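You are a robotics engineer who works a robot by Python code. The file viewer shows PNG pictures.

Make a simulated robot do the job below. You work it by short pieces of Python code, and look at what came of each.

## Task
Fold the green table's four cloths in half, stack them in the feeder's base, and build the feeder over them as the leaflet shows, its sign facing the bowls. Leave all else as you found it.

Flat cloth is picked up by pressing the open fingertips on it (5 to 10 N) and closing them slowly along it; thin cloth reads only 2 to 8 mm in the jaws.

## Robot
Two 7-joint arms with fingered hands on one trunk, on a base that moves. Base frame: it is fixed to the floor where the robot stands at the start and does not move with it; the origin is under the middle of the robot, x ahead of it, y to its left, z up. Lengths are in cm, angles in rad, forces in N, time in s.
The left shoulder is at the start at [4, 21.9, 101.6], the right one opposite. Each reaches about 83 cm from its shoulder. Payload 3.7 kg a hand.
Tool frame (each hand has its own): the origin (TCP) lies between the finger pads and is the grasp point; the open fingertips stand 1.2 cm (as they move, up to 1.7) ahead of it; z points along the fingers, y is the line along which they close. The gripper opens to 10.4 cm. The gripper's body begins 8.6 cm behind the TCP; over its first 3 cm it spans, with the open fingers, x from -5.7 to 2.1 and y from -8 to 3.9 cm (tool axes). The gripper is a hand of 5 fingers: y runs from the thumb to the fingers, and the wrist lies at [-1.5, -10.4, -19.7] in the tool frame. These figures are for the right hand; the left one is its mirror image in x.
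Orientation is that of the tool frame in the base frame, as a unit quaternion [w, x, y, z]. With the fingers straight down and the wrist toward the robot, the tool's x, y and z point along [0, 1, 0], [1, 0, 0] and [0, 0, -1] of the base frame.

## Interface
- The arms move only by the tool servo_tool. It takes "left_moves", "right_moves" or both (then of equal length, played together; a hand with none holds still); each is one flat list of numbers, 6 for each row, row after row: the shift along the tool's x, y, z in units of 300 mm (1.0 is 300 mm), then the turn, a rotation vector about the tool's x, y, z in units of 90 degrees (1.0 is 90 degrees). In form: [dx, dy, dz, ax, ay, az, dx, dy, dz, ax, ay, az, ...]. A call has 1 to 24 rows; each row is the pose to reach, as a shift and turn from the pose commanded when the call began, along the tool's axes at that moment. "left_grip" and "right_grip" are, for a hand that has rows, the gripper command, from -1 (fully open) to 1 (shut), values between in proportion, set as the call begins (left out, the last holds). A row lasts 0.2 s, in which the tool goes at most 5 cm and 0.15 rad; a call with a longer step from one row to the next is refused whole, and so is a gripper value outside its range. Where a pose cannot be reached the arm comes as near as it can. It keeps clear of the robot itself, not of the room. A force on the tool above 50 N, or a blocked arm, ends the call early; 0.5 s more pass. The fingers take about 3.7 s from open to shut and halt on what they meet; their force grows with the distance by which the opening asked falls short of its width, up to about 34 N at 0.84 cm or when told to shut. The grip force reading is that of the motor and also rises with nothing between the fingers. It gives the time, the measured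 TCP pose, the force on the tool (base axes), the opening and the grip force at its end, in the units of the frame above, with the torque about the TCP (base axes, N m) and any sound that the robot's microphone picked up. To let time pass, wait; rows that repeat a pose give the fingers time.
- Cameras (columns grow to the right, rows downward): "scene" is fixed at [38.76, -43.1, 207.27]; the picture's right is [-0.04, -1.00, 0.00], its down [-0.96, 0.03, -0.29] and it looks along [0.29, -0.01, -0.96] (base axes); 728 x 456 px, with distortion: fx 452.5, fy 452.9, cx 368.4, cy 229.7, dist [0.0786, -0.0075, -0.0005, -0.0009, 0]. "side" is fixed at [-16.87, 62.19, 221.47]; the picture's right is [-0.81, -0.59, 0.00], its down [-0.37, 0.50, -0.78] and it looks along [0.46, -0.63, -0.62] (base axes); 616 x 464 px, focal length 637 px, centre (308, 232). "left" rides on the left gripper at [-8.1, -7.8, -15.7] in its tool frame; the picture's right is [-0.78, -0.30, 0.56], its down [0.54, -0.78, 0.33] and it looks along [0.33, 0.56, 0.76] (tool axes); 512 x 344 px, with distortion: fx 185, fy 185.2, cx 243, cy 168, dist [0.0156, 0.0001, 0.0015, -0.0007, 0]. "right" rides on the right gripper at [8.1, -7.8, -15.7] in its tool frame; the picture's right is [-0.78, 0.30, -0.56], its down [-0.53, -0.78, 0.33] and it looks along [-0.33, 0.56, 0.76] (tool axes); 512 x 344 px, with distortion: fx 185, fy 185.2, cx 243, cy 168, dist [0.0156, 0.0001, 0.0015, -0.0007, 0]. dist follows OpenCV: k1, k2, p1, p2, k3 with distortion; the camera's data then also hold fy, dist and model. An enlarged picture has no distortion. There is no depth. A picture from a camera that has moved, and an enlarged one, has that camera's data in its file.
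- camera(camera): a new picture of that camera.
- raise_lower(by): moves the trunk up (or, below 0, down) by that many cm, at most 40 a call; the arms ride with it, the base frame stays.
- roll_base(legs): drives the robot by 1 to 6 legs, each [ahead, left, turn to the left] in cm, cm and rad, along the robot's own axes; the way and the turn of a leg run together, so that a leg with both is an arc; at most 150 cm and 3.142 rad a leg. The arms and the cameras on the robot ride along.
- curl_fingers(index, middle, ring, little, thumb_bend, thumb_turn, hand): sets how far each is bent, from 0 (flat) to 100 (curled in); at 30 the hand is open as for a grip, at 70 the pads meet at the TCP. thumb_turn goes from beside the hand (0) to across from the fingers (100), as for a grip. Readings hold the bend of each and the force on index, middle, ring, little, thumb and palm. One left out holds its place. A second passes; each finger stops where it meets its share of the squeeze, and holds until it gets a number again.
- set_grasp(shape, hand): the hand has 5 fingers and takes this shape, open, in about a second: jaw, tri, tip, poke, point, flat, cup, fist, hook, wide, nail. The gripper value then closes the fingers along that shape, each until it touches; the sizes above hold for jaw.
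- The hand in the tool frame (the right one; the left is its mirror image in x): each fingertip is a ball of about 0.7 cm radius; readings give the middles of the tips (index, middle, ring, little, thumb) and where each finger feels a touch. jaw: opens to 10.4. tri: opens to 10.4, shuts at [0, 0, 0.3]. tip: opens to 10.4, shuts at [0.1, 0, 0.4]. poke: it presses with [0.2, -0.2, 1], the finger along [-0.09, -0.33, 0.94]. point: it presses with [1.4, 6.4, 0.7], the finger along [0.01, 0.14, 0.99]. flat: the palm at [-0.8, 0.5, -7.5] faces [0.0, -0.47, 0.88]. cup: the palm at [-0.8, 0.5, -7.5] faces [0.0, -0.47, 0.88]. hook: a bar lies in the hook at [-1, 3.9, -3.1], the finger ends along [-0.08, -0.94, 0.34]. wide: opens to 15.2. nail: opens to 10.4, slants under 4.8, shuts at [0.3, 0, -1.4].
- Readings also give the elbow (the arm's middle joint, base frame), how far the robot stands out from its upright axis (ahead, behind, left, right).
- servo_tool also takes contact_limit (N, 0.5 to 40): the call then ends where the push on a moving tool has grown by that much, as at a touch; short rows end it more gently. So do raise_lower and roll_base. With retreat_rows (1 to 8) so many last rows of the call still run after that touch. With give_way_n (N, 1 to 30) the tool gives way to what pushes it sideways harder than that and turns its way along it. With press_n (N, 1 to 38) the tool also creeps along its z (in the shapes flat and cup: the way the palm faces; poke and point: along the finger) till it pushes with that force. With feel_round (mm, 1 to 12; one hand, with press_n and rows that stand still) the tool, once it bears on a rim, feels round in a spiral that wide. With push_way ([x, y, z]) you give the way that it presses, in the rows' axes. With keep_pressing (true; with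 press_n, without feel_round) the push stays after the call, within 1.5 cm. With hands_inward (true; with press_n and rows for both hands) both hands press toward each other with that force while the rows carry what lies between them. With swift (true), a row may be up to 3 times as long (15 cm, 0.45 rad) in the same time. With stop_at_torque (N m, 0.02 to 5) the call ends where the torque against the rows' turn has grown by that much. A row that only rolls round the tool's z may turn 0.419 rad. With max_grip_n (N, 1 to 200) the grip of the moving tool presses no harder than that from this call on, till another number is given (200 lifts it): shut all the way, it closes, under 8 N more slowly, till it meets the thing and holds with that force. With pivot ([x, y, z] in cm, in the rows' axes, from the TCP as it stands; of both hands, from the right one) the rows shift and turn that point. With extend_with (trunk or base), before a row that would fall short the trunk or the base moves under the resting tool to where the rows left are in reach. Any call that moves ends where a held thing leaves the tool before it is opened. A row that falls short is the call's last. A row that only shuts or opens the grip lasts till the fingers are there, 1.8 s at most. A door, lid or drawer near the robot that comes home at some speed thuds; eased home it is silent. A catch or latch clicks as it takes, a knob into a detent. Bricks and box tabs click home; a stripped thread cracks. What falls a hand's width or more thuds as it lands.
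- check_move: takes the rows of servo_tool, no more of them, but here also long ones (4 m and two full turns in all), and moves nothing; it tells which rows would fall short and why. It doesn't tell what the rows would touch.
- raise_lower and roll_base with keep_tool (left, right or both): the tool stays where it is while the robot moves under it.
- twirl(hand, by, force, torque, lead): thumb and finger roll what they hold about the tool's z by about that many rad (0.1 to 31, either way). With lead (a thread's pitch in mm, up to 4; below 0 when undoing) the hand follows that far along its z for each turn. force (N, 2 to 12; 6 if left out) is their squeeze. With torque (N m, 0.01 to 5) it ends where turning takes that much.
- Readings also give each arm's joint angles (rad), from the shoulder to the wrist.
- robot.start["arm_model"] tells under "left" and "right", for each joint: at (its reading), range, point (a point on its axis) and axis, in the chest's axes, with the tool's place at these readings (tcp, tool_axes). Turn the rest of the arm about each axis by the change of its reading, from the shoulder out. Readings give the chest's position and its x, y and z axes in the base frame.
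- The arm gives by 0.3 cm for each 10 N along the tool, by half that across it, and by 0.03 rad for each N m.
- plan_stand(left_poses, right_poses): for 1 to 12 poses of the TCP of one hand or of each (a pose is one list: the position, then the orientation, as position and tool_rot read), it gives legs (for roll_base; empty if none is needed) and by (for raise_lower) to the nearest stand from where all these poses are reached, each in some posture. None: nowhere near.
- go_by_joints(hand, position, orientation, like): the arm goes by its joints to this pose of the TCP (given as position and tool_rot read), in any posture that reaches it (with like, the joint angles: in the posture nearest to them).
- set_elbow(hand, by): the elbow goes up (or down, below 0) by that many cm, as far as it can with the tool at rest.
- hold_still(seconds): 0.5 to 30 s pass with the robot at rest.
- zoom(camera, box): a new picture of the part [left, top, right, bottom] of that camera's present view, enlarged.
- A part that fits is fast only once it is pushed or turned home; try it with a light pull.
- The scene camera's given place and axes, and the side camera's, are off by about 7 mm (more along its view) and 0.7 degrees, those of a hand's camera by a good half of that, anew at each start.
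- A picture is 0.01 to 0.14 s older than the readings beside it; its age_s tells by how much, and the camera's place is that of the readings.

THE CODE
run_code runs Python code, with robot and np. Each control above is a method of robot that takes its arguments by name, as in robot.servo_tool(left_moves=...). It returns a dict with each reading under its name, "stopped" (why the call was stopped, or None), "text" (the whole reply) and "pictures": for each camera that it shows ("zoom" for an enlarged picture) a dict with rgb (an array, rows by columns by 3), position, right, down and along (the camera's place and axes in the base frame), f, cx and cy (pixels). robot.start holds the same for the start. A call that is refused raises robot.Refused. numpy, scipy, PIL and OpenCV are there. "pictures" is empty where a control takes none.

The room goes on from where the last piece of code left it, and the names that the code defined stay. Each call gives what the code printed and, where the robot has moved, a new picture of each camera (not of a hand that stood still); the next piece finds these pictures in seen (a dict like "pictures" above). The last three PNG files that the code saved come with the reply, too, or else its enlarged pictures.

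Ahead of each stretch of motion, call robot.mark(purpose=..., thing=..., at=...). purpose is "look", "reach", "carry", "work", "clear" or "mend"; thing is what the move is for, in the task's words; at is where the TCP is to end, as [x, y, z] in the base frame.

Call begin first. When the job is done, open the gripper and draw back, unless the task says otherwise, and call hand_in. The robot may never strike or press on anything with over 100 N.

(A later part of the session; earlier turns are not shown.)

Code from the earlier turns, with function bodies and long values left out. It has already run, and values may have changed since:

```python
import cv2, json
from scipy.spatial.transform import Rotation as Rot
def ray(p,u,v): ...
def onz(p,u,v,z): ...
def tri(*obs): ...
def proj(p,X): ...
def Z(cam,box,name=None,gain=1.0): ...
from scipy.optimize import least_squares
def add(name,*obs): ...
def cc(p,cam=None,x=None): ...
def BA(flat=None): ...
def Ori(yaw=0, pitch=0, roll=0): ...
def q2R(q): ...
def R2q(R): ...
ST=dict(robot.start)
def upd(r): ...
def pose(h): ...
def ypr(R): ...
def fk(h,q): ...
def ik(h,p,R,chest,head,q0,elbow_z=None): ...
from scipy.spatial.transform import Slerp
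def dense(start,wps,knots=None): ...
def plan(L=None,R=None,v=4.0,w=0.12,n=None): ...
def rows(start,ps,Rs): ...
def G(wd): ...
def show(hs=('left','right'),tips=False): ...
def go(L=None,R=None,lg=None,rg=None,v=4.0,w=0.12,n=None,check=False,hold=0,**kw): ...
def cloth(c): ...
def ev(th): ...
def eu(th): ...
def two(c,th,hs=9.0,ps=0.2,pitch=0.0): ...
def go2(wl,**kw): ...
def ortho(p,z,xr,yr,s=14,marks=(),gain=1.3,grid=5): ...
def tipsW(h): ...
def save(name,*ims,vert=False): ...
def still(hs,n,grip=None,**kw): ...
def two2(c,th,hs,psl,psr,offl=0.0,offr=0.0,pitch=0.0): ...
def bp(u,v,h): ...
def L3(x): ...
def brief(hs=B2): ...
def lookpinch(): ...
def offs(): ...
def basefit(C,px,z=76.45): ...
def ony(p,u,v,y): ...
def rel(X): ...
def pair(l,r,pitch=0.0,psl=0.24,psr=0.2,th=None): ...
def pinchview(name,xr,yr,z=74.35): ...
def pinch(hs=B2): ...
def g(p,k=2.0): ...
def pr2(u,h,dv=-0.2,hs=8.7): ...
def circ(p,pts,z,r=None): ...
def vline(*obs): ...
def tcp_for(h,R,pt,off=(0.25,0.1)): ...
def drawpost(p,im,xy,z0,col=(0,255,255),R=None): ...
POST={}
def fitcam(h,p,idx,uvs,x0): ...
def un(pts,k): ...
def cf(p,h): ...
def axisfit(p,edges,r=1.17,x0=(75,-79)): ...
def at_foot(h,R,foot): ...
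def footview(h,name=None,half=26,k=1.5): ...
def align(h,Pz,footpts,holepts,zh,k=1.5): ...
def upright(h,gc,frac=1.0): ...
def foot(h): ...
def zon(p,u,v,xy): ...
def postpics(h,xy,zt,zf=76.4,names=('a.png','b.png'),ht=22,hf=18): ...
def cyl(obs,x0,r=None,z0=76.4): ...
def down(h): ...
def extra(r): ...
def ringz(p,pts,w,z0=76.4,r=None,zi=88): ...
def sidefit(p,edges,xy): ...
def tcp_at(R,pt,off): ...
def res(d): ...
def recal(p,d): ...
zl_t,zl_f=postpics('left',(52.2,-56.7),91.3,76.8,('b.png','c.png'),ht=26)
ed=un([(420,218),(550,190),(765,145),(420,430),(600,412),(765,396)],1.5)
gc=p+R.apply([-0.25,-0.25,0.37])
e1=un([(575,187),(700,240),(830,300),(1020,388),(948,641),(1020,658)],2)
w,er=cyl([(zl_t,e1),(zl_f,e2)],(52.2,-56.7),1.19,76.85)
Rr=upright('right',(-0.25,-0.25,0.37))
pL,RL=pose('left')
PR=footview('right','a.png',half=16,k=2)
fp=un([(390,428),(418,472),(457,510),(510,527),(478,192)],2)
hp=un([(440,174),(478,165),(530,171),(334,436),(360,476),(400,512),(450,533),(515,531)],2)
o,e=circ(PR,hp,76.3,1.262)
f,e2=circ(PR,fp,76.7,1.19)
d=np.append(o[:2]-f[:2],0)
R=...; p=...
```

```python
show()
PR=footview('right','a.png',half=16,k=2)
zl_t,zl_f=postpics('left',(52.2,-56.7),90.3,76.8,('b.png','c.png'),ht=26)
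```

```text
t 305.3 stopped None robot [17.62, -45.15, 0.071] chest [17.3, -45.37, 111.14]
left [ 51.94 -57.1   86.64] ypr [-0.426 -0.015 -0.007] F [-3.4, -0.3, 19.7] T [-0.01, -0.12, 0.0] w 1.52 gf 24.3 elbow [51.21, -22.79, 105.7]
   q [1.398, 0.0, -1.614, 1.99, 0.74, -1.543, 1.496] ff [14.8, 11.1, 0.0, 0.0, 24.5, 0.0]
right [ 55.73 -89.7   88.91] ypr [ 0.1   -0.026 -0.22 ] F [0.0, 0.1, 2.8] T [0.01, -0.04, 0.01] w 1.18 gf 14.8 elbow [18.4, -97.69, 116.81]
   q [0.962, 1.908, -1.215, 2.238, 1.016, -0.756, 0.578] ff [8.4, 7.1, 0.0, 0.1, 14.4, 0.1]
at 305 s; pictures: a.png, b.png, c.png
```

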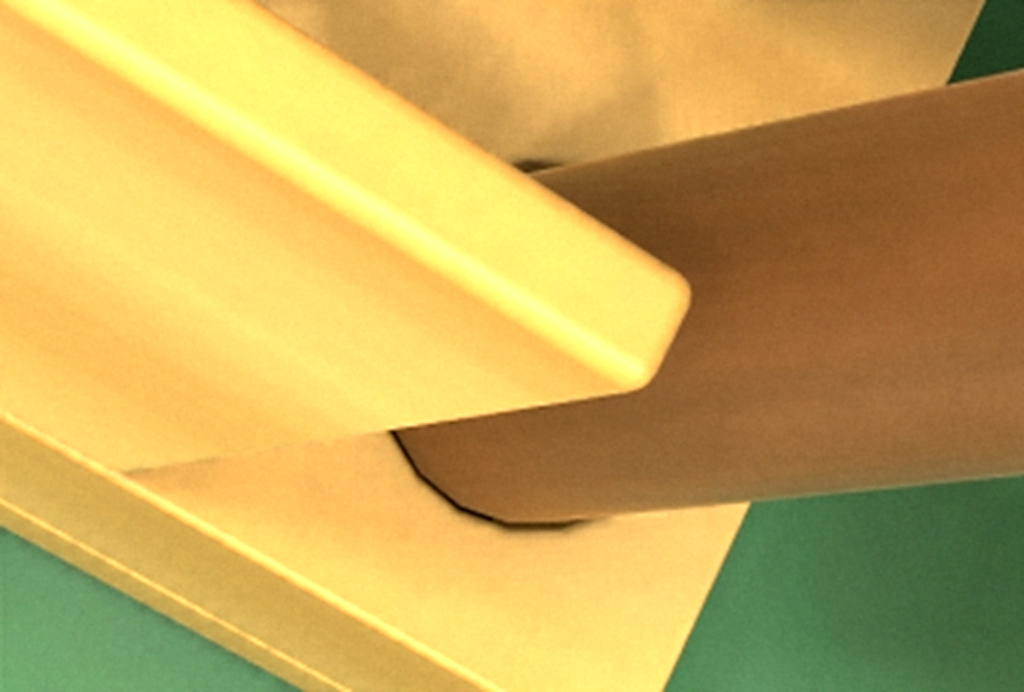

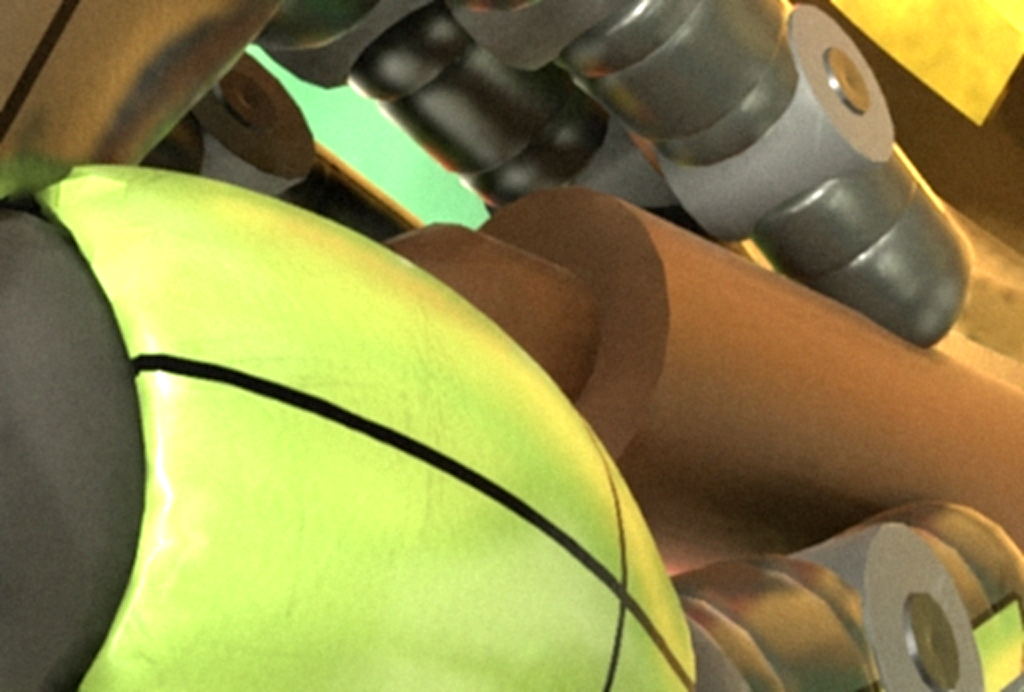

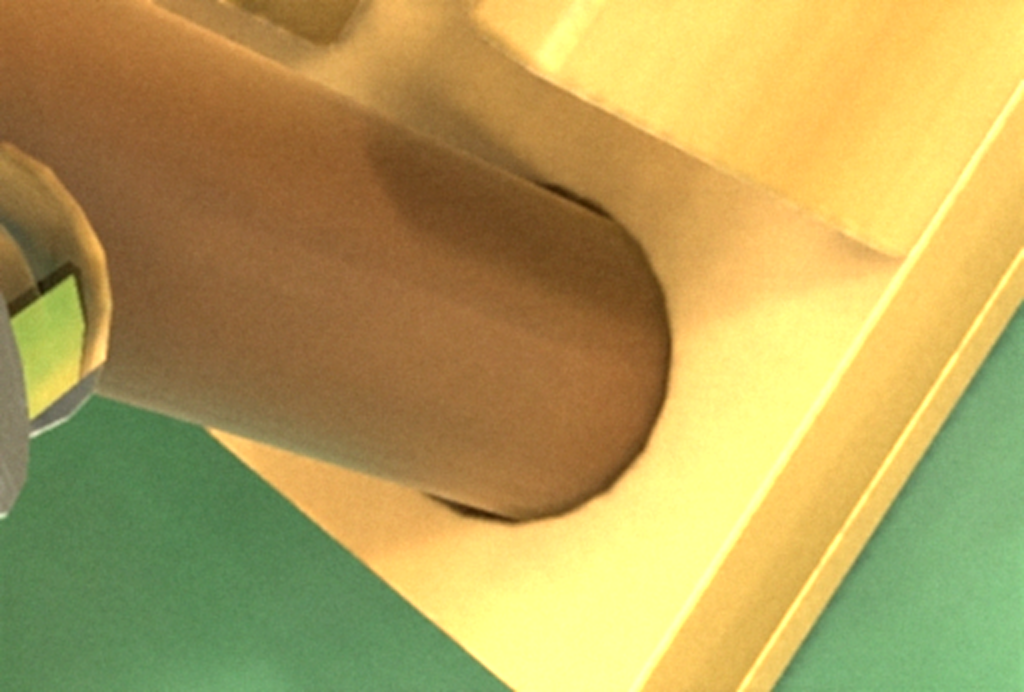

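```python
e1=un([(620,197),(750,260),(925,347),(1020,390)],2);e2=un([(155,2),(300,72),(540,184),(100,393),(205,428),(425,494)],2)
rimL=un([(540,183),(575,193),(610,215),(642,250),(666,300),(672,355),(664,405),(642,455),(610,492),(565,515),(515,523),(465,516)],2)
for z in (76.5,76.85):print(z,circ(zl_f,rimL,z))
w,er=cyl([(zl_t,e1),(zl_f,e2)],(52.2,-56.7),1.19,76.85);print('left',w,er)
shp=un([(480,228),(520,198),(570,187),(620,199),(652,240),(669,305),(662,365),(640,425),(618,457)],2)
print('sh',ringz(zl_t,shp,w,76.85,1.19,91),ringz(zl_f,rimL,w,76.85,None,76.8))
for z in (89.5,90,90.5):print(z,circ(zl_t,shp,z,1.19))
p,R=pose('left');print(p+R.apply([0.25,0.15,0.3]))
for i in range(2):
    r_=still(('right',),7,press_n=25,max_grip_n=28,push_way=down('right'));show(('right',),True);print(extra(r_))
```

```text
76.5 (array([ 52.319, -56.621,   1.282]), np.float64(0.016683335862588855))
76.85 (array([ 52.169, -56.678,   1.265]), np.float64(0.016458138448751436))
left [ 52.037 -56.731   0.042   0.01    1.19 ] 0.02855215804952027
sh (np.float64(89.66656339494826), np.float64(1.19), np.float64(0.03360428047049635)) (np.float64(77.09028478805429), np.float64(1.2504039643321327), np.float64(0.019880285686109334))
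89.5 (array([ 52.729, -56.562,   1.2  ]), np.float64(0.01688853536167101))
90 (array([ 52.296, -56.667,   1.2  ]), np.float64(0.04887005743369777))
90.5 (array([ 51.863, -56.772,   1.2  ]), np.float64(0.08590426524470685))
[ 52.183 -56.938  86.34 ]
t 306.5 stopped stopped in row 4 (right hand): the held thing left the tool; the commanded pose is now the measured one robot [17.62, -45.15, 0.071] chest [17.58, -45.54, 111.12]
right [ 55.91 -89.68  87.64] ypr [ 0.099 -0.023 -0.22 ] F [0.1, 0.2, -0.2] T [0.0, -0.04, 0.0] w 0.02 gf 28.0 elbow [18.81, -97.8, 116.51]
   q [0.953, 1.895, -1.244, 2.236, 0.963, -0.738, 0.614] ff [0.0, 0.1, 0.0, 0.1, 0.1, 0.0]
   tips [[0.71, 0.47, 0.38], [-1.06, -0.04, -0.03], [-2.7, 0.13, -0.19], [-4.21, 0.44, -1.14], [0.19, -0.14, -0.08]]
{'stopped': 'stopped in row 4 (right hand): the held thing left the tool; the commanded pose is now the measured one', 'time_s': 306.5, "right joints allow a turn about the tool's z of": [1.396, -3.491], 'trunk travel left (down, up)': [-34.9, 12.3], 'stands out': [42.0, 38.0, 27.0, 59.0], 'stopped in row 4 (right hand)': 'the held thing left the tool; the commanded pose is now the measured one'}
t 308.4 stopped None robot [17.62, -45.15, 0.071] chest [17.57, -45.56, 111.12]
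right [ 55.88 -89.76  83.41] ypr [ 0.099 -0.023 -0.22 ] F [0.4, 0.1, 0.4] T [0.02, -0.03, 0.02] w 0.0 gf 18.4 elbow [20.2, -98.09, 115.41]
   q [0.927, 1.84, -1.363, 2.203, 0.766, -0.67, 0.752] ff [0.0, 0.1, 0.0, 0.1, 0.0, 0.0]
   tips [[0.96, -0.22, 0.16], [-1.13, 0.25, 0.35], [-2.74, 0.15, -0.14], [-4.31, 0.42, -1.15], [-0.13, 0.14, -0.16]]
{'stopped': None, 'time_s': 308.4, "right joints allow a turn about the tool's z of": [2.269, -0.175], 'trunk travel left (down, up)': [-34.9, 12.3], 'stands out': [42.0, 38.0, 27.0, 60.0]}
at 308 s; pictures: scene, right, left, side
```

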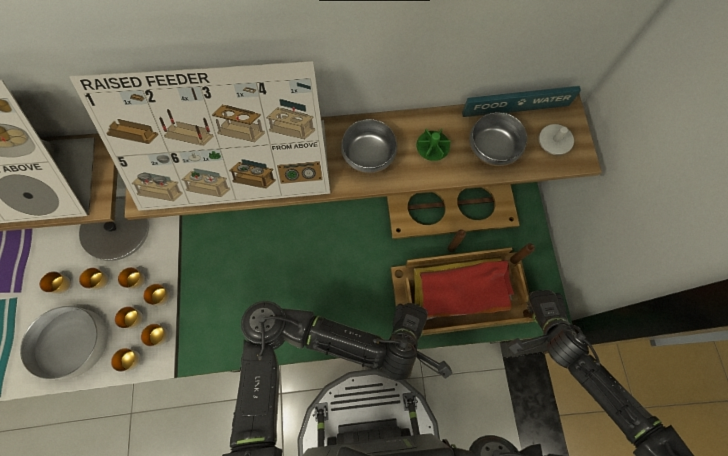

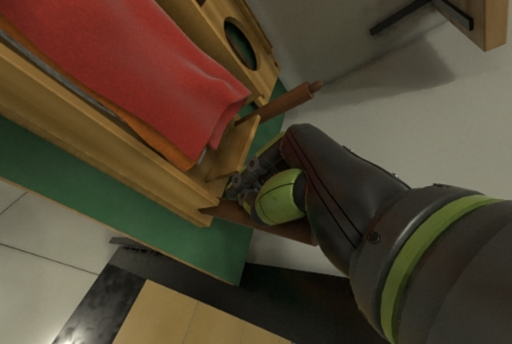

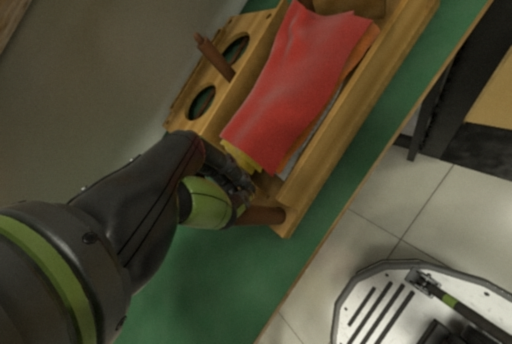

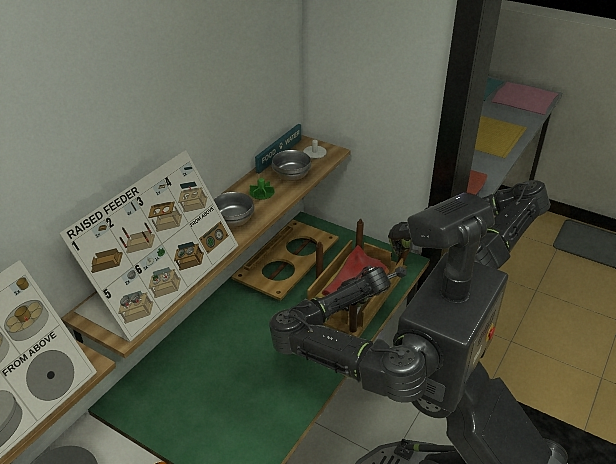

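```python
show(tips=True)
zr=Z('right',[185,150,335,260]);save('a.png',cv2.resize(g(zr,2.8),None,fx=2,fy=2,interpolation=cv2.INTER_CUBIC))
zl=Z('left',[180,150,310,245]);save('b.png',cv2.resize(g(zl,2.8),None,fx=2,fy=2,interpolation=cv2.INTER_CUBIC))
zs=Z('side',[335,210,425,345]);zc=Z('scene',[505,285,605,355]);save('c.png',cv2.resize(g(zs,2.3),(1232,928),interpolation=cv2.INTER_CUBIC),cv2.resize(g(zc,2.3),(1232,772),interpolation=cv2.INTER_CUBIC),vert=True)
```

```text
t 308.4 stopped None robot [17.62, -45.15, 0.071] chest [17.57, -45.56, 111.12]
left [ 52.2  -57.27  85.83] ypr [-0.428 -0.006 -0.002] F [1.1, -5.9, 1.6] T [0.05, -0.11, -0.01] w 0.22 gf 24.0 elbow [51.11, -22.89, 105.3]
   q [1.389, -0.003, -1.628, 1.979, 0.728, -1.532, 1.496] ff [0.1, 5.3, 0.1, 0.0, 4.0, 0.0]
   tips [[-0.7, 0.96, 0.39], [0.96, 0.66, 0.3], [2.68, 0.66, -0.07], [4.31, 0.56, -1.18], [-0.27, 0.29, -0.15]]
right [ 55.88 -89.76  83.41] ypr [ 0.099 -0.023 -0.22 ] F [0.4, 0.1, 0.4] T [0.02, -0.03, 0.02] w 0.0 gf 18.4 elbow [20.2, -98.09, 115.41]
   q [0.927, 1.84, -1.363, 2.203, 0.766, -0.67, 0.752] ff [0.0, 0.1, 0.0, 0.1, 0.0, 0.0]
   tips [[0.96, -0.22, 0.16], [-1.13, 0.25, 0.35], [-2.74, 0.15, -0.14], [-4.31, 0.42, -1.15], [-0.13, 0.14, -0.16]]
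at 308 s; pictures: a.png, b.png, c.png
```

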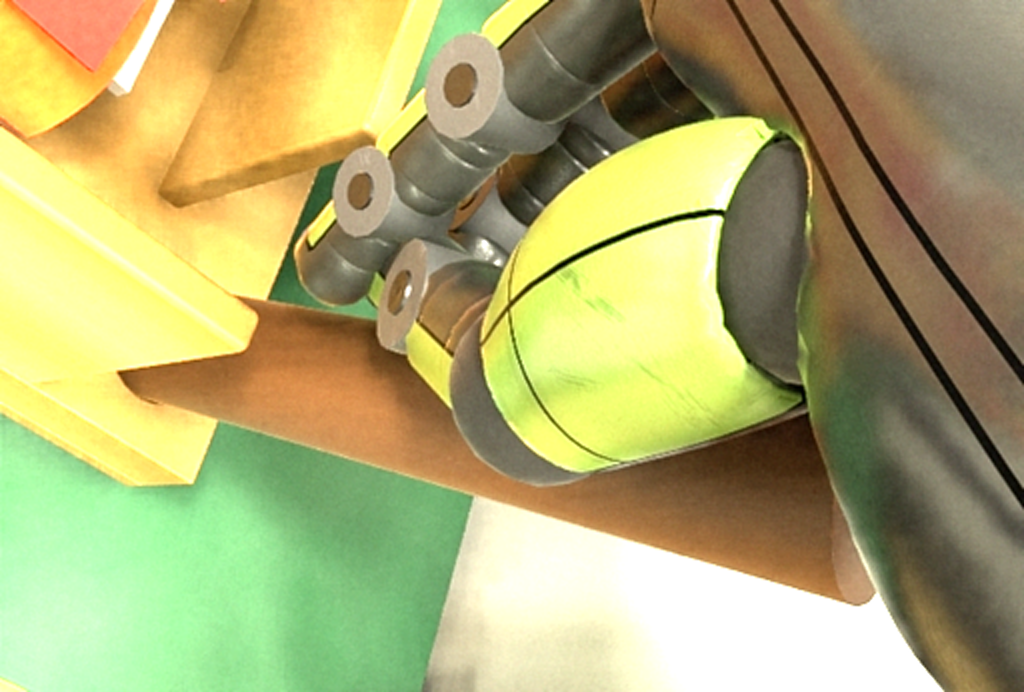

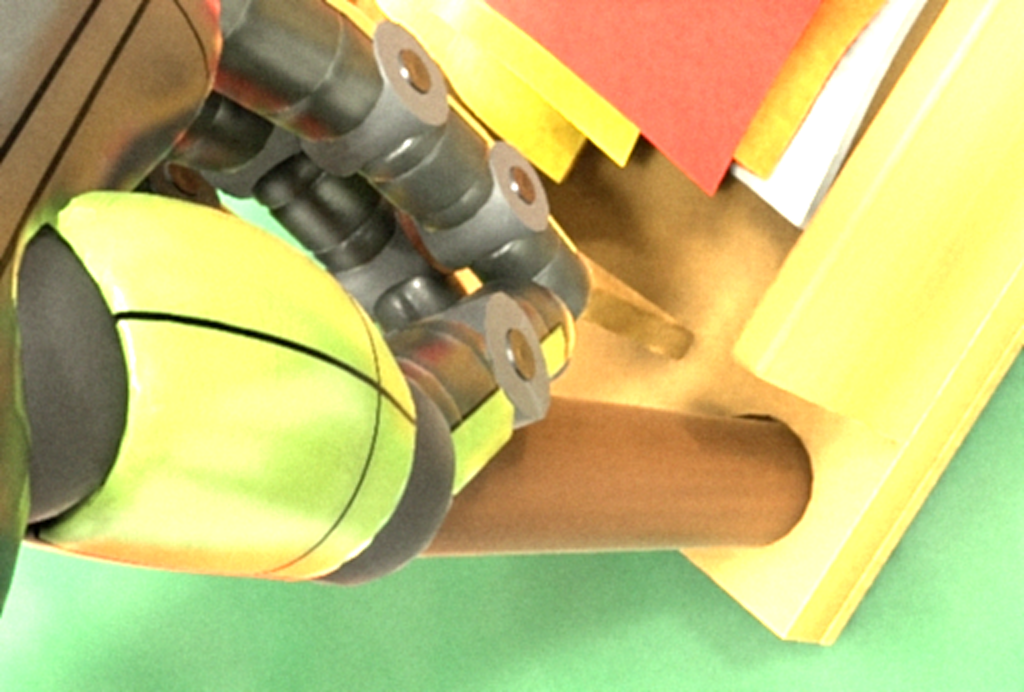

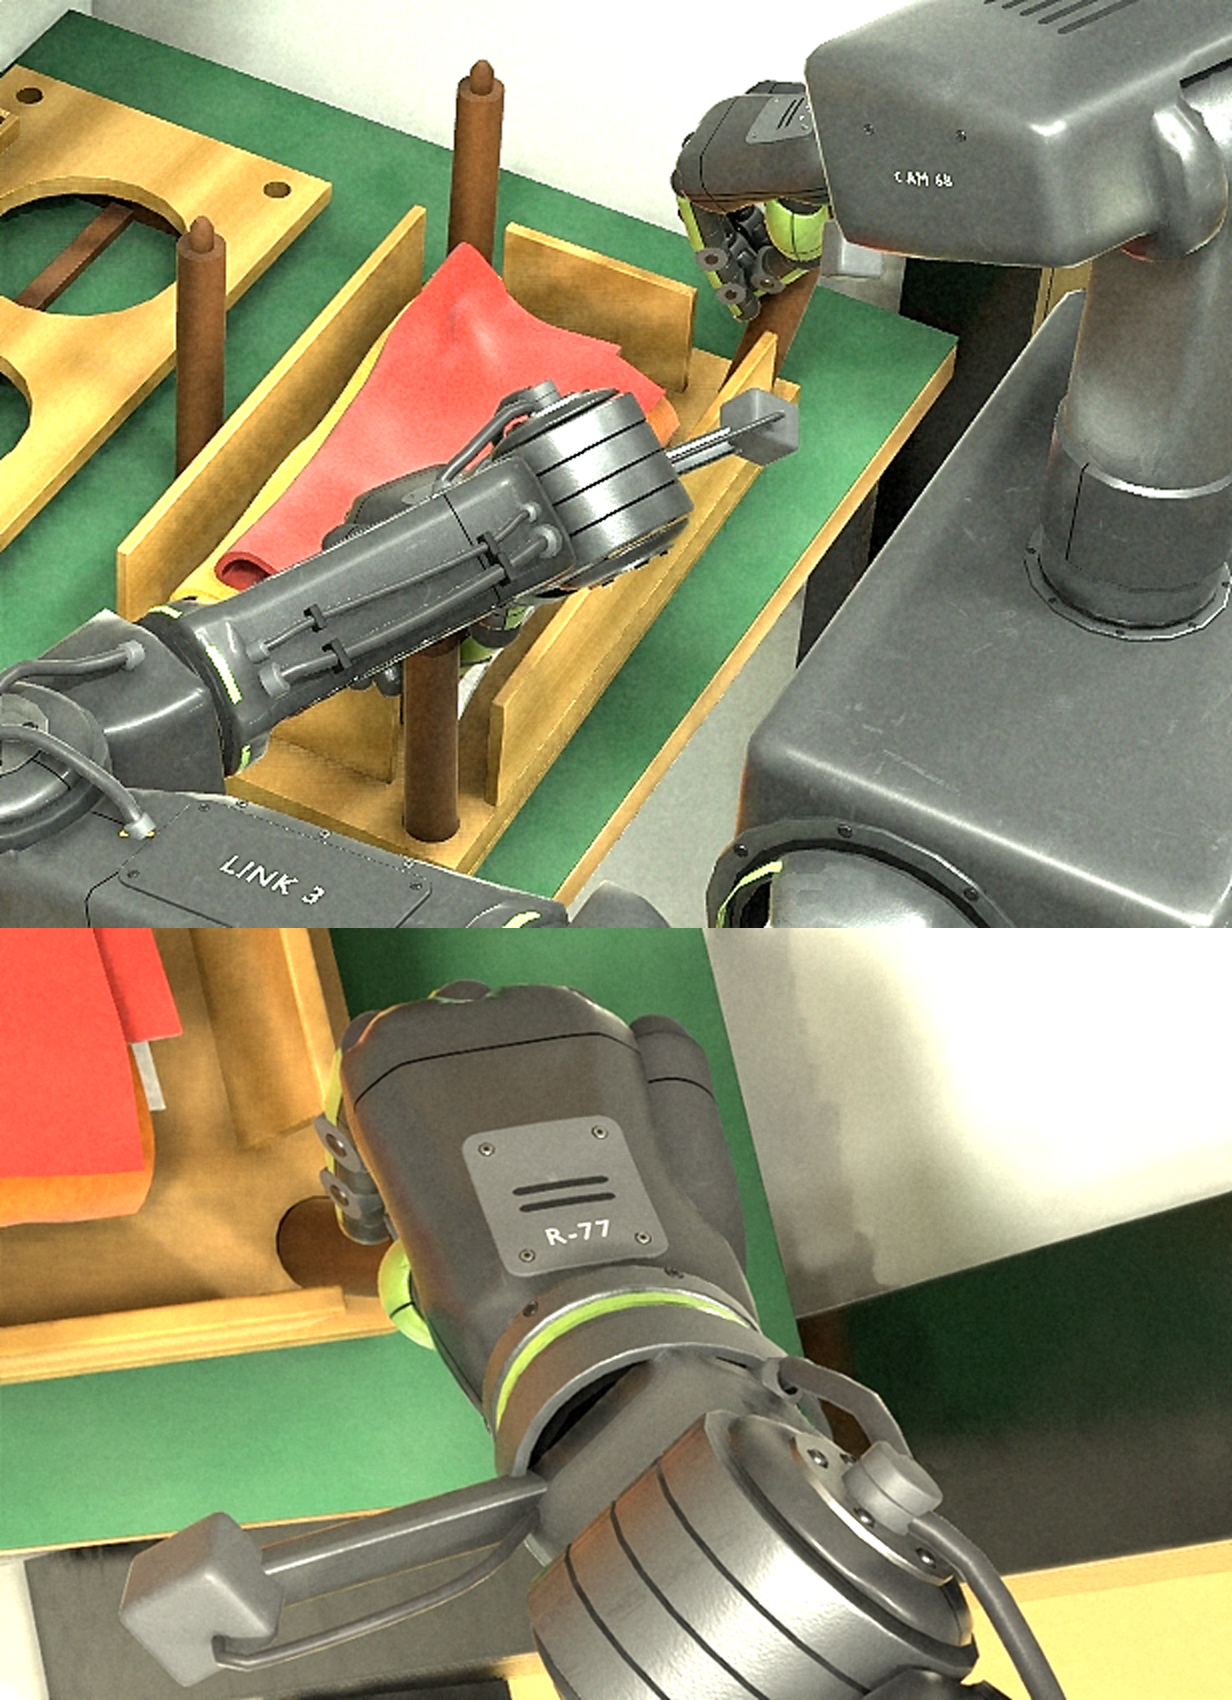

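```python
zrc=cf(zr,'right');zcc=cc(zc,'scene');zsc=cc(zs,'side')
er_=un([(240,297),(375,321),(165,404),(218,421),(474,497),(700,560),(850,604)],2)
w,e=cyl([(zrc,er_)],(55.7,-90.25),1.19,76.3);print('right cam free',w,e)
def res(x):
    a=np.array([x[0],x[1],1.]);a/=np.linalg.norm(a);c=np.array([55.69+x[2],-90.25+x[3],76.3]);o_=[5*x[2]*0.2,5*x[3]*0.2]
    for u,v in er_:
        o,d=ray(zrc,u,v);n=np.cross(d,a);n/=np.linalg.norm(n);o_.append(abs(n@(c-o))-1.19)
    for u,v in un([(833,500),(833,560),(843,597),(862,604),(875,592)],2):
        o,d=ray(zrc,u,v);cc_=c+a*x[4];X=o+d*((cc_-o)@a)/(d@a);o_.append(np.linalg.norm(X-cc_)-1.19)
    return o_
s_=least_squares(res,[-0.15,-0.25,0,0,14.5]);print(s_.x,np.round(s_.fun,2))
ax=np.array([s_.x[0],s_.x[1],1]);ax/=np.linalg.norm(ax);c0=np.array([55.69+s_.x[2],-90.25+s_.x[3],76.3])
p,R=pose('right')
for t in (0,4,7,9,11,13,14.6,16.2):
    X=c0+ax*t;print(t,X,'tool',R.inv().apply(X-p),'scene',(proj(zcc,X+[0.35,0.55,0.15])[0]*1232/728+[0,928]).round(),'side',(proj(zsc,X+[0.35,0.55,0.15])[0]*2).round())
pl=cf(robot.camera(camera='left')['pictures']['left'],'left');u,v=proj(pl,c0+ax*9)[0];print(u,v)
zl2=Z('left',[u-40,max(0,v-30),u+40,max(0,v-30)+55]);save('a.png',cv2.resize(g(zl2,2.8),None,fx=2,fy=2,interpolation=cv2.INTER_CUBIC))
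```

```text
right cam free [ 55.67  -90.294  -0.17   -0.176   1.19 ] 0.027651123474847772
[-0.169 -0.181 -0.024 -0.011 14.463] [-0.02 -0.01 -0.01 -0.01 -0.01  0.02  0.03 -0.01 -0.    0.01 -0.02  0.   -0.01  0.  ]
0 [ 55.666 -90.261  76.3  ] tool [ 1.082 -0.428  7.035] scene [ 323. 1243.] side [742. 393.]
4 [ 55.01  -90.963  80.183] tool [-0.386 -1.059  3.368] scene [ 407. 1247.] side [767. 331.]
7 [ 54.518 -91.489  83.095] tool [-1.487 -1.533  0.618] scene [ 474. 1249.] side [787. 285.]
9 [ 54.191 -91.84   85.037] tool [-2.221 -1.849 -1.215] scene [ 521. 1251.] side [800. 253.]
11 [ 53.863 -92.192  86.978] tool [-2.955 -2.165 -3.049] scene [ 569. 1253.] side [813. 221.]
13 [ 53.535 -92.543  88.919] tool [-3.689 -2.481 -4.882] scene [ 618. 1255.] side [826. 188.]
14.6 [ 53.273 -92.823  90.473] tool [-4.276 -2.734 -6.349] scene [ 659. 1257.] side [837. 162.]
16.2 [ 53.01  -93.104  92.026] tool [-4.863 -2.986 -7.816] scene [ 701. 1259.] side [847. 136.]
448.7300552915366 -95.93804701194614
at 308 s; pictures: a.png
```

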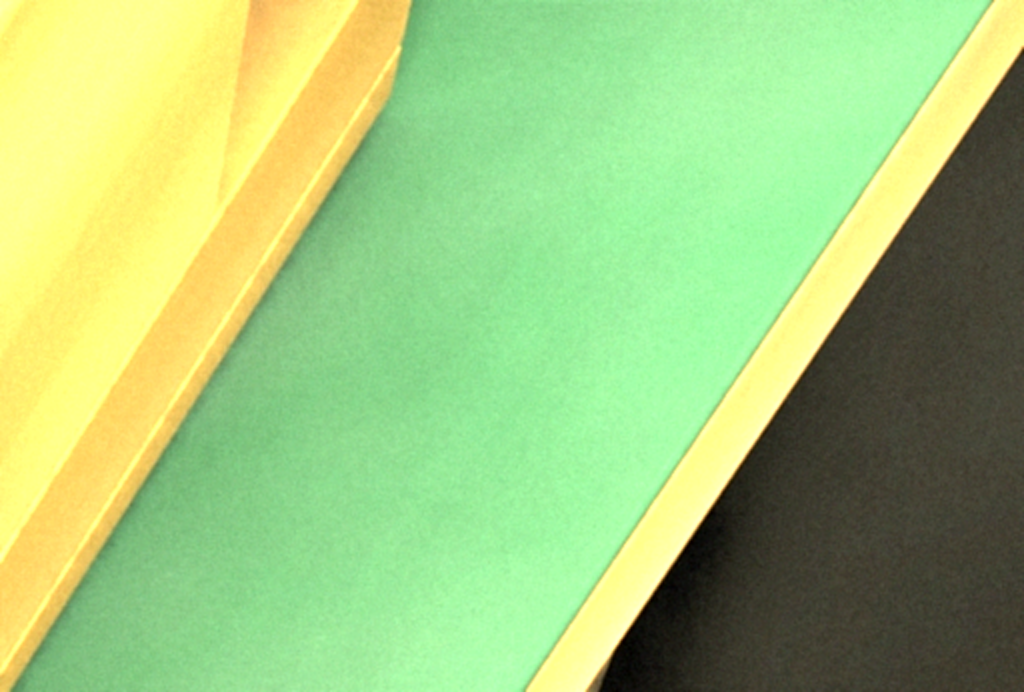

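```python
axR=ax.copy();cR=c0.copy();RtR=Rot.from_rotvec(np.cross([0,0,1.],axR)/np.linalg.norm(np.cross([0,0,1.],axR))*np.arccos(axR[2]))
for yw in (-0.05,-0.15):
    Rg=RtR*Ori(yw,0,0);gR=tcp_at(Rg,cR+axR*11.4,(-0.22,-0.1,0.35));print(ypr(Rg),gR)
    for nm,t in (('little PIP',(-5.4,5.0,-4.2)),('palm side',(-5.8,2,-7)),('palm heel',(-5.8,-4,-12.9)),('flange',(-6.2,-6.5,-15)),('wrist c',(-1.5,-10.4,-19.7))):print('  ',nm,gR+Rg.apply(t))
    q,e,pts=ik('right',gR,Rg,np.array(ST['chest position']),0.071,np.array(ST['right_joint angles']));print(q.round(2),e,pts[3])
```

```text
[-0.065 -0.156  0.187] [ 53.846 -92.113  87.762]
   little PIP [ 57.899 -98.475  91.623]
   palm side [ 54.469 -99.168  93.803]
   palm heel [ 47.586 -99.821  98.6  ]
   flange [  44.764 -100.423  100.178]
   wrist c [ 40.311 -96.382 104.998]
[ 1.27  2.06 -1.63  2.07  1.65 -0.41  0.12] 0.00013961088637869895 [ 12.677 -96.703 115.032]
[-0.164 -0.136  0.201] [ 53.867 -92.126  87.763]
   little PIP [ 57.348 -98.915  91.45 ]
   palm side [ 53.903 -99.31   93.681]
   palm heel [ 47.071 -99.377  98.593]
   flange [ 44.23  -99.73  100.213]
   wrist c [ 40.272 -95.361 105.176]
[ 1.03  2.06 -1.48  2.11  1.45 -0.31  0.46] 0.00011987347897219824 [ 13.98  -96.537 118.284]
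at 308 s; pictures: none, as the robot has not moved
```

```python
robot.mark(purpose='mend',thing='near right post',at=[53.9,-92.1,87.8])
Rg=Rot.from_rotvec(RtR.as_rotvec()*0.8)*Ori(-0.12,0,0);gR=tcp_at(Rg,cR+axR*11.4,(-0.22,-0.1,0.35))
p,R=pose('right');sl=Slerp([0,1],Rot.concatenate([R,Rg]))
W1=[(p+[0.1,0.35,1.5],R),(p+[0,0.3,4.4],R)]
Rm=sl(0.45);W2=[(tcp_at(Rm,cR+axR*11.5,(-2.3,-0.3,0.35)),Rm),(gR,Rg)]
r_=go(R=W1+W2,check=True)
if 'every row is in reach' in r_['text']:
    go(R=W1,n=6,rg=G(6.2),hold=1,max_grip_n=7);show(('right',),True)
    r_=go(R=W2,n=9,hold=1,contact_limit=3);show(('right',))
    zt,zf=postpics('right',(53.6,-92.5),89,76.3,('a.png','b.png'),ht=40,hf=45)
```

```text
7 rows; every row is in reach
right fingertips at the last pose, as now bent (base frame): [[53.8, -91.0, 87.7], [54.0, -93.2, 87.3], [53.8, -94.8, 87.5], [53.7, -96.5, 88.3], [54.0, -92.2, 88.0]]
t 310.1 stopped None robot [17.62, -45.15, 0.071] chest [17.56, -45.57, 111.12]
right [ 55.89 -89.44  87.86] ypr [ 0.099 -0.023 -0.22 ] F [-0.2, -0.2, -0.3] T [0.02, -0.05, 0.01] w 6.05 gf 0.1 elbow [18.79, -97.8, 116.69]
   q [0.939, 1.897, -1.223, 2.244, 0.963, -0.745, 0.623] ff [0.0, 0.1, 0.0, 0.0, 0.0, 0.1]
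   tips [[0.69, 3.8, 0.38], [-1.08, 3.8, 0.42], [-2.81, 3.86, 0.03], [-4.38, 4.04, -1.18], [0.0, -3.91, 0.27]]
t 313.0 stopped None robot [17.62, -45.15, 0.071] chest [17.55, -45.58, 111.19]
right [ 53.89 -92.06  87.67] ypr [-0.13  -0.115  0.152] F [0.0, 0.0, 0.0] T [0.0, 0.0, -0.03] w 6.05 gf 0.1 elbow [14.8, -96.32, 119.49]
   q [0.923, 2.058, -1.386, 2.121, 1.382, -0.319, 0.517] ff [0.0, 0.1, 0.1, 0.0, 0.0, 0.0]
at 313 s; pictures: scene, right, side, a.png, b.png
```

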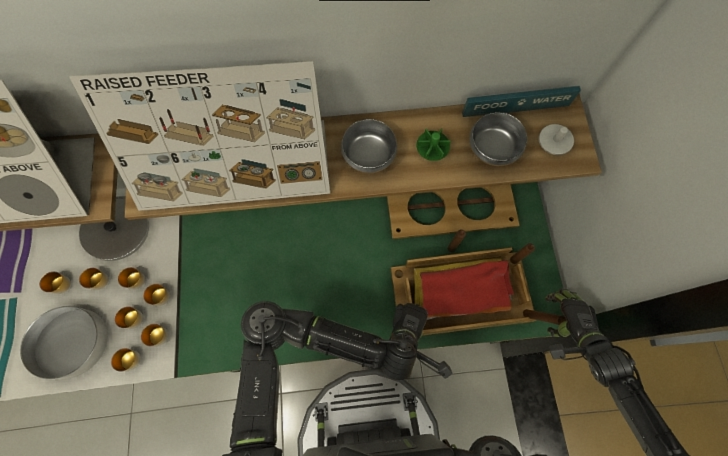

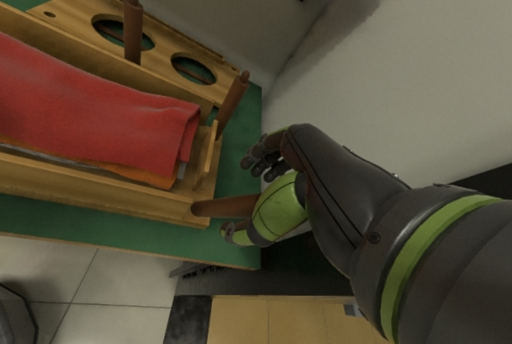

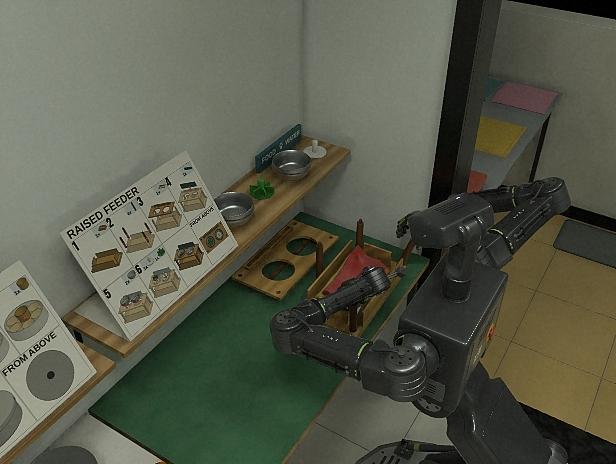

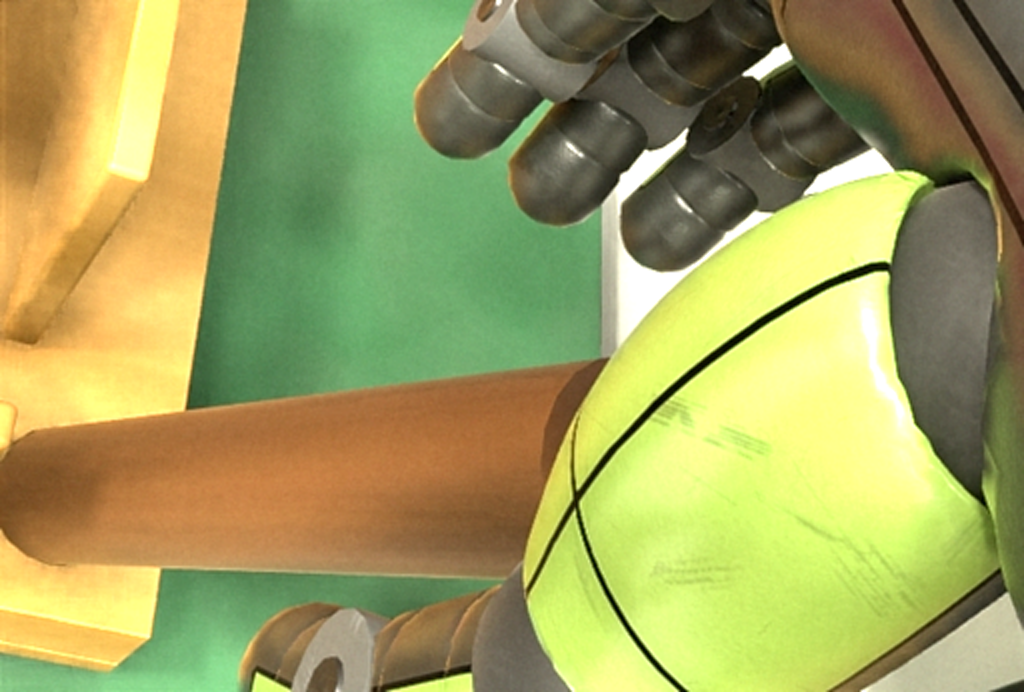

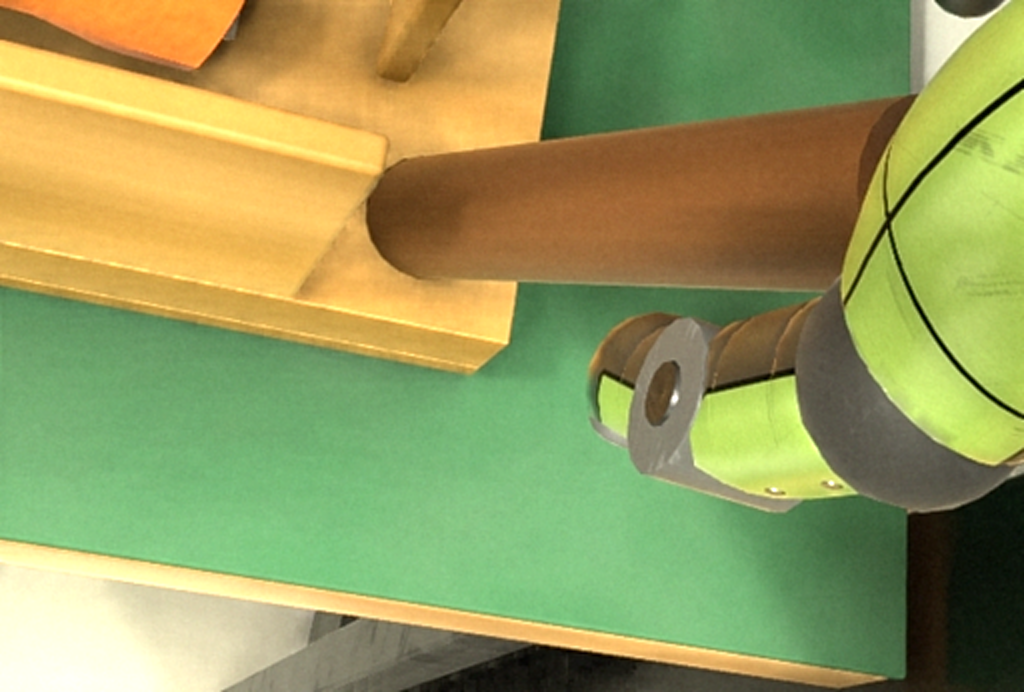

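```python
ef=un([(430,156),(545,141),(700,120),(890,96),(430,279),(518,282),(700,287),(825,292)],2)
et=un([(40,429),(188,410),(400,383),(590,360),(60,566),(160,569),(350,574),(500,579)],2)
print(cyl([(zt,et),(zf,ef)],(55.7,-90.25),1.19,76.3))
rim=un([(425,157),(400,160),(378,180),(367,212),(372,243),(392,267),(420,279)],2);print(circ(zf,rim,76.3,1.26))
def leanfit(obs,c,sh=None,x0=(-0.2,-0.2),r=1.19):
    def res(x):
        a=np.array([x[0],x[1],1.]);a/=np.linalg.norm(a);cc_=np.array(c)+[x[2],x[3],0];o_=[0.7*x[2],0.7*x[3],0.001*(x[4]-14)]
        for p_,pts in obs:
            for u,v in pts:
                o,d=ray(p_,u,v);n=np.cross(d,a);n/=np.linalg.norm(n);o_.append(abs(n@(cc_-o))-r)
        if sh:
            for u,v in sh[1]:
                o,d=ray(sh[0],u,v);q=cc_+a*x[4];X=o+d*((q-o)@a)/(d@a);o_.append(np.linalg.norm(X-q)-r)
        return o_
    s=least_squares(res,[*x0,0,0,14]);a=np.array([s.x[0],s.x[1],1.]);a/=np.linalg.norm(a)
    print('lean',s.x[:2],'off',s.x[2:4],'shoulder t',round(s.x[4],2),'res',round(np.abs(s.fun).max(),3));return np.array(c)+[s.x[2],s.x[3],0],a
hc=np.append(circ(zf,rim,76.3,1.26)[0][:2],76.3)
cR,axR=leanfit([(zt,et),(zf,ef)],hc,(zt,un([(590,361),(560,388),(545,430),(541,480)],2)))
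p,R=pose('right')
for t in (11.4,14.5,16.1):print(R.inv().apply(cR+axR*t-p))
```

```text
(array([ 55.568, -90.163,  -0.257,  -0.247,   1.19 ]), np.float64(0.014385131311630328))
(array([ 55.608, -90.245,   1.2  ]), np.float64(0.039420792038991515))
lean [-0.26  -0.239] off [-0.01   0.006] shoulder t 14.54 res 0.019
[-0.947 -1.05   0.364]
[-1.276 -1.374 -2.701]
[-1.446 -1.542 -4.283]
at 313 s; pictures: none, as the robot has not moved
```

```python
p,R=pose('right')
go(R=[(p+R.apply([-0.9,-0.8,0.2]),R)],n=3,rg=G(1.2),hold=7,max_grip_n=8);show(('right',),True)
zt,zf=postpics('right',(53.3,-92.5),87,76.3,('a.png','b.png'),ht=40,hf=45)
```

```text
t 315.0 stopped None robot [17.62, -45.15, 0.071] chest [17.55, -45.58, 111.19]
right [ 53.07 -92.84  87.29] ypr [-0.13  -0.117  0.154] F [0.6, -0.2, 0.2] T [0.01, -0.05, -0.03] w 1.82 gf 7.9 elbow [14.39, -96.09, 119.99]
   q [0.908, 2.08, -1.408, 2.108, 1.456, -0.276, 0.431] ff [6.0, 0.5, 0.0, 0.0, 5.9, 0.0]
   tips [[0.68, 1.48, 0.32], [-1.05, 1.24, 0.26], [-2.76, 0.81, -0.04], [-4.19, 1.08, -1.14], [0.04, -1.86, 0.22]]
at 315 s; pictures: scene, right, side, a.png, b.png
```

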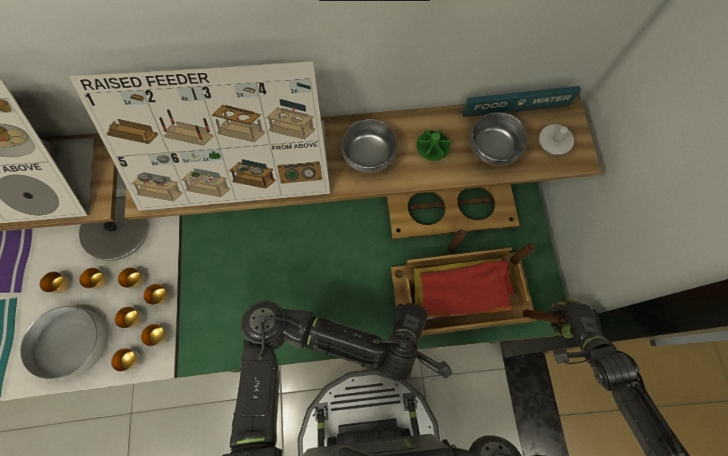

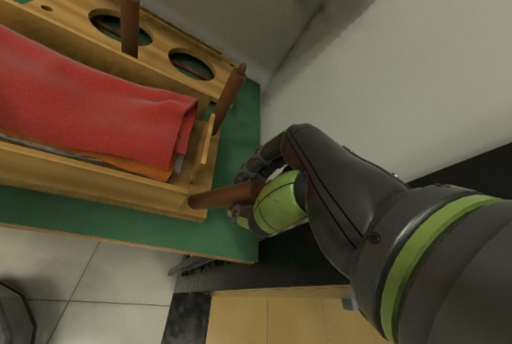

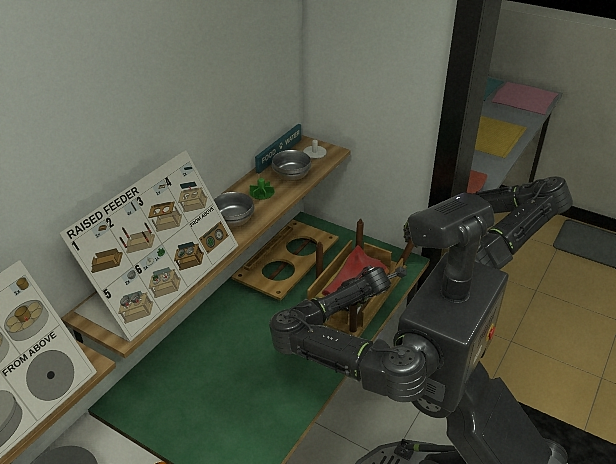

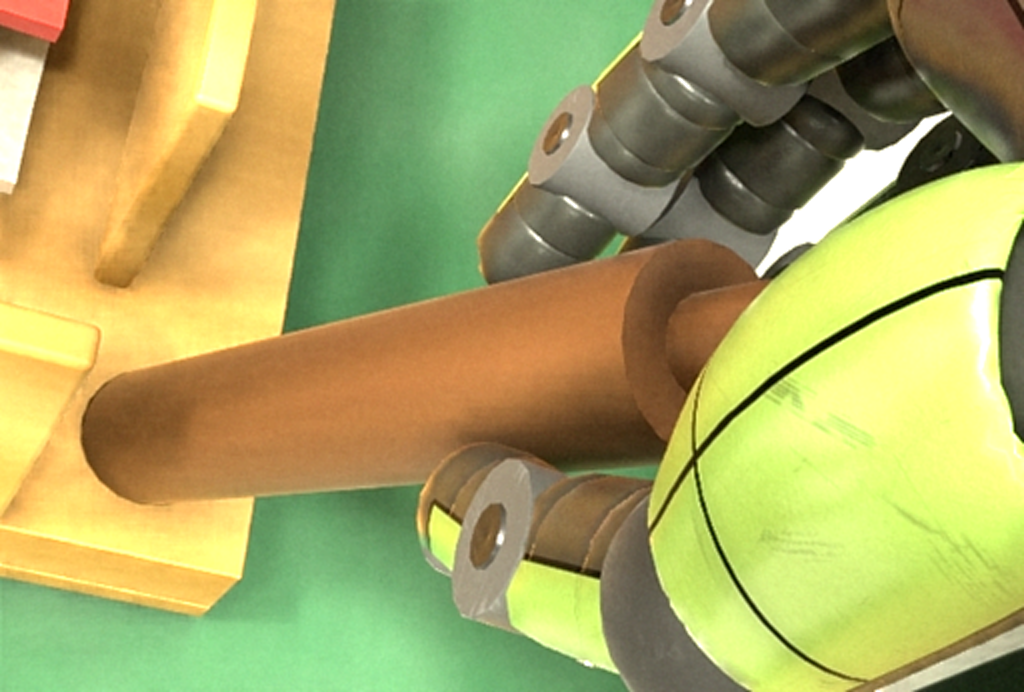

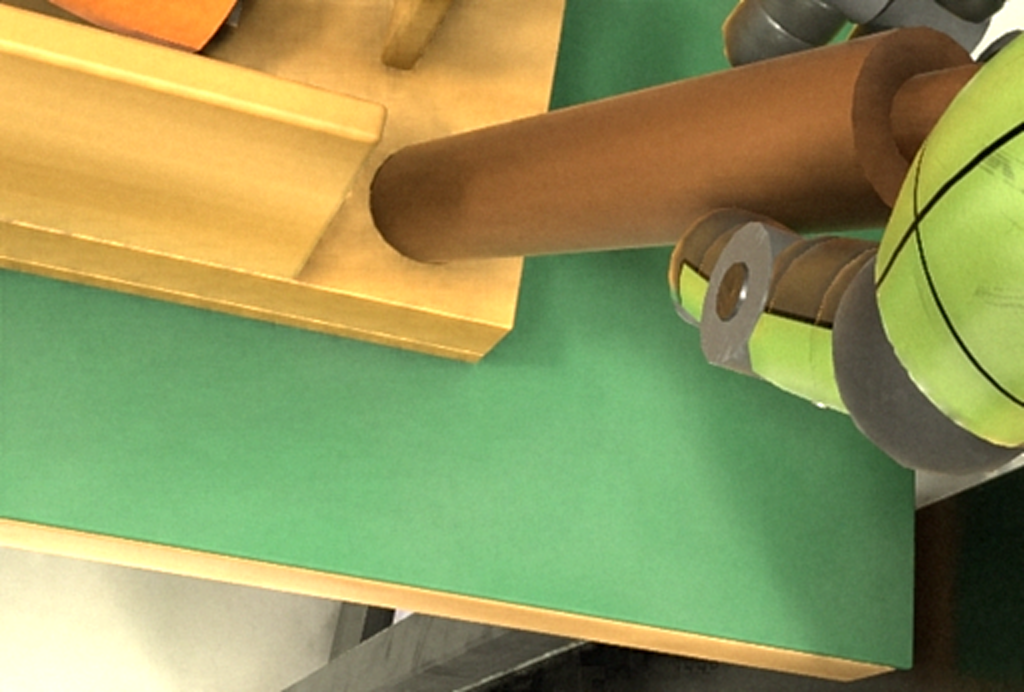

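```python
p,R=pose('right');hc=np.array([55.63,-90.25,76.3]);o_=np.array([0.05,-0.2,0.3]);gc=p+R.apply(o_);Lg=np.linalg.norm(gc-hc);print(gc,Lg)
Rf=Ori(-0.08,0,0);sl=Slerp([0,1],Rot.concatenate([R,Rf]));W=[]
for t in (0.33,0.66,1.0):
    d=(gc-hc)*(1-t)+np.array([0,0,Lg])*t;d*=(Lg-0.05*t)/np.linalg.norm(d);W.append((tcp_at(sl(t),hc+d,o_),sl(t)))
robot.mark(purpose='mend',thing='near right post',at=list(W[-1][0]))
go(R=W,n=8,hold=2);show(tips=True)
zt,zf=postpics('right',(55.6,-90.25),87,76.3,('a.png','b.png'),ht=40,hf=25)
```

```text
[ 52.919 -92.724  86.98 ] 11.293031326451713
STOPPED stopped in row 9 (right hand): the held thing left the tool; the commanded pose is now the measured one
t 317.5 stopped stopped in row 9 (right hand): the held thing left the tool; the commanded pose is now the measured one robot [17.62, -45.15, 0.071] chest [17.57, -45.53, 111.19]
left [ 52.19 -57.38  85.81] ypr [-0.43  -0.009 -0.001] F [0.4, -3.2, 0.3] T [0.02, -0.12, 0.0] w 0.18 gf 24.1 elbow [51.12, -23.1, 105.4]
   q [1.388, -0.009, -1.63, 1.976, 0.726, -1.534, 1.494] ff [0.0, 3.6, 0.1, 0.1, 2.4, 0.0]
   tips [[-0.81, 0.92, 0.38], [1.06, 0.68, 0.21], [2.68, 0.66, -0.07], [4.3, 0.51, -1.23], [-0.19, 0.42, -0.09]]
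right [ 55.8  -90.2   87.83] ypr [-0.081  0.003 -0.   ] F [-0.1, 0.0, -0.2] T [-0.01, -0.03, -0.01] w 1.18 gf 0.2 elbow [18.5, -97.51, 117.7]
   q [0.885, 1.923, -1.189, 2.143, 1.215, -0.663, 0.654] ff [0.0, 0.0, 0.0, 0.0, 0.1, 0.0]
   tips [[0.6, 1.36, 0.39], [-1.16, 1.34, 0.39], [-2.78, 1.27, 0.04], [-4.06, 1.45, -1.2], [0.09, -1.4, 0.24]]
at 317 s; pictures: scene, right, side, a.png, b.png
```

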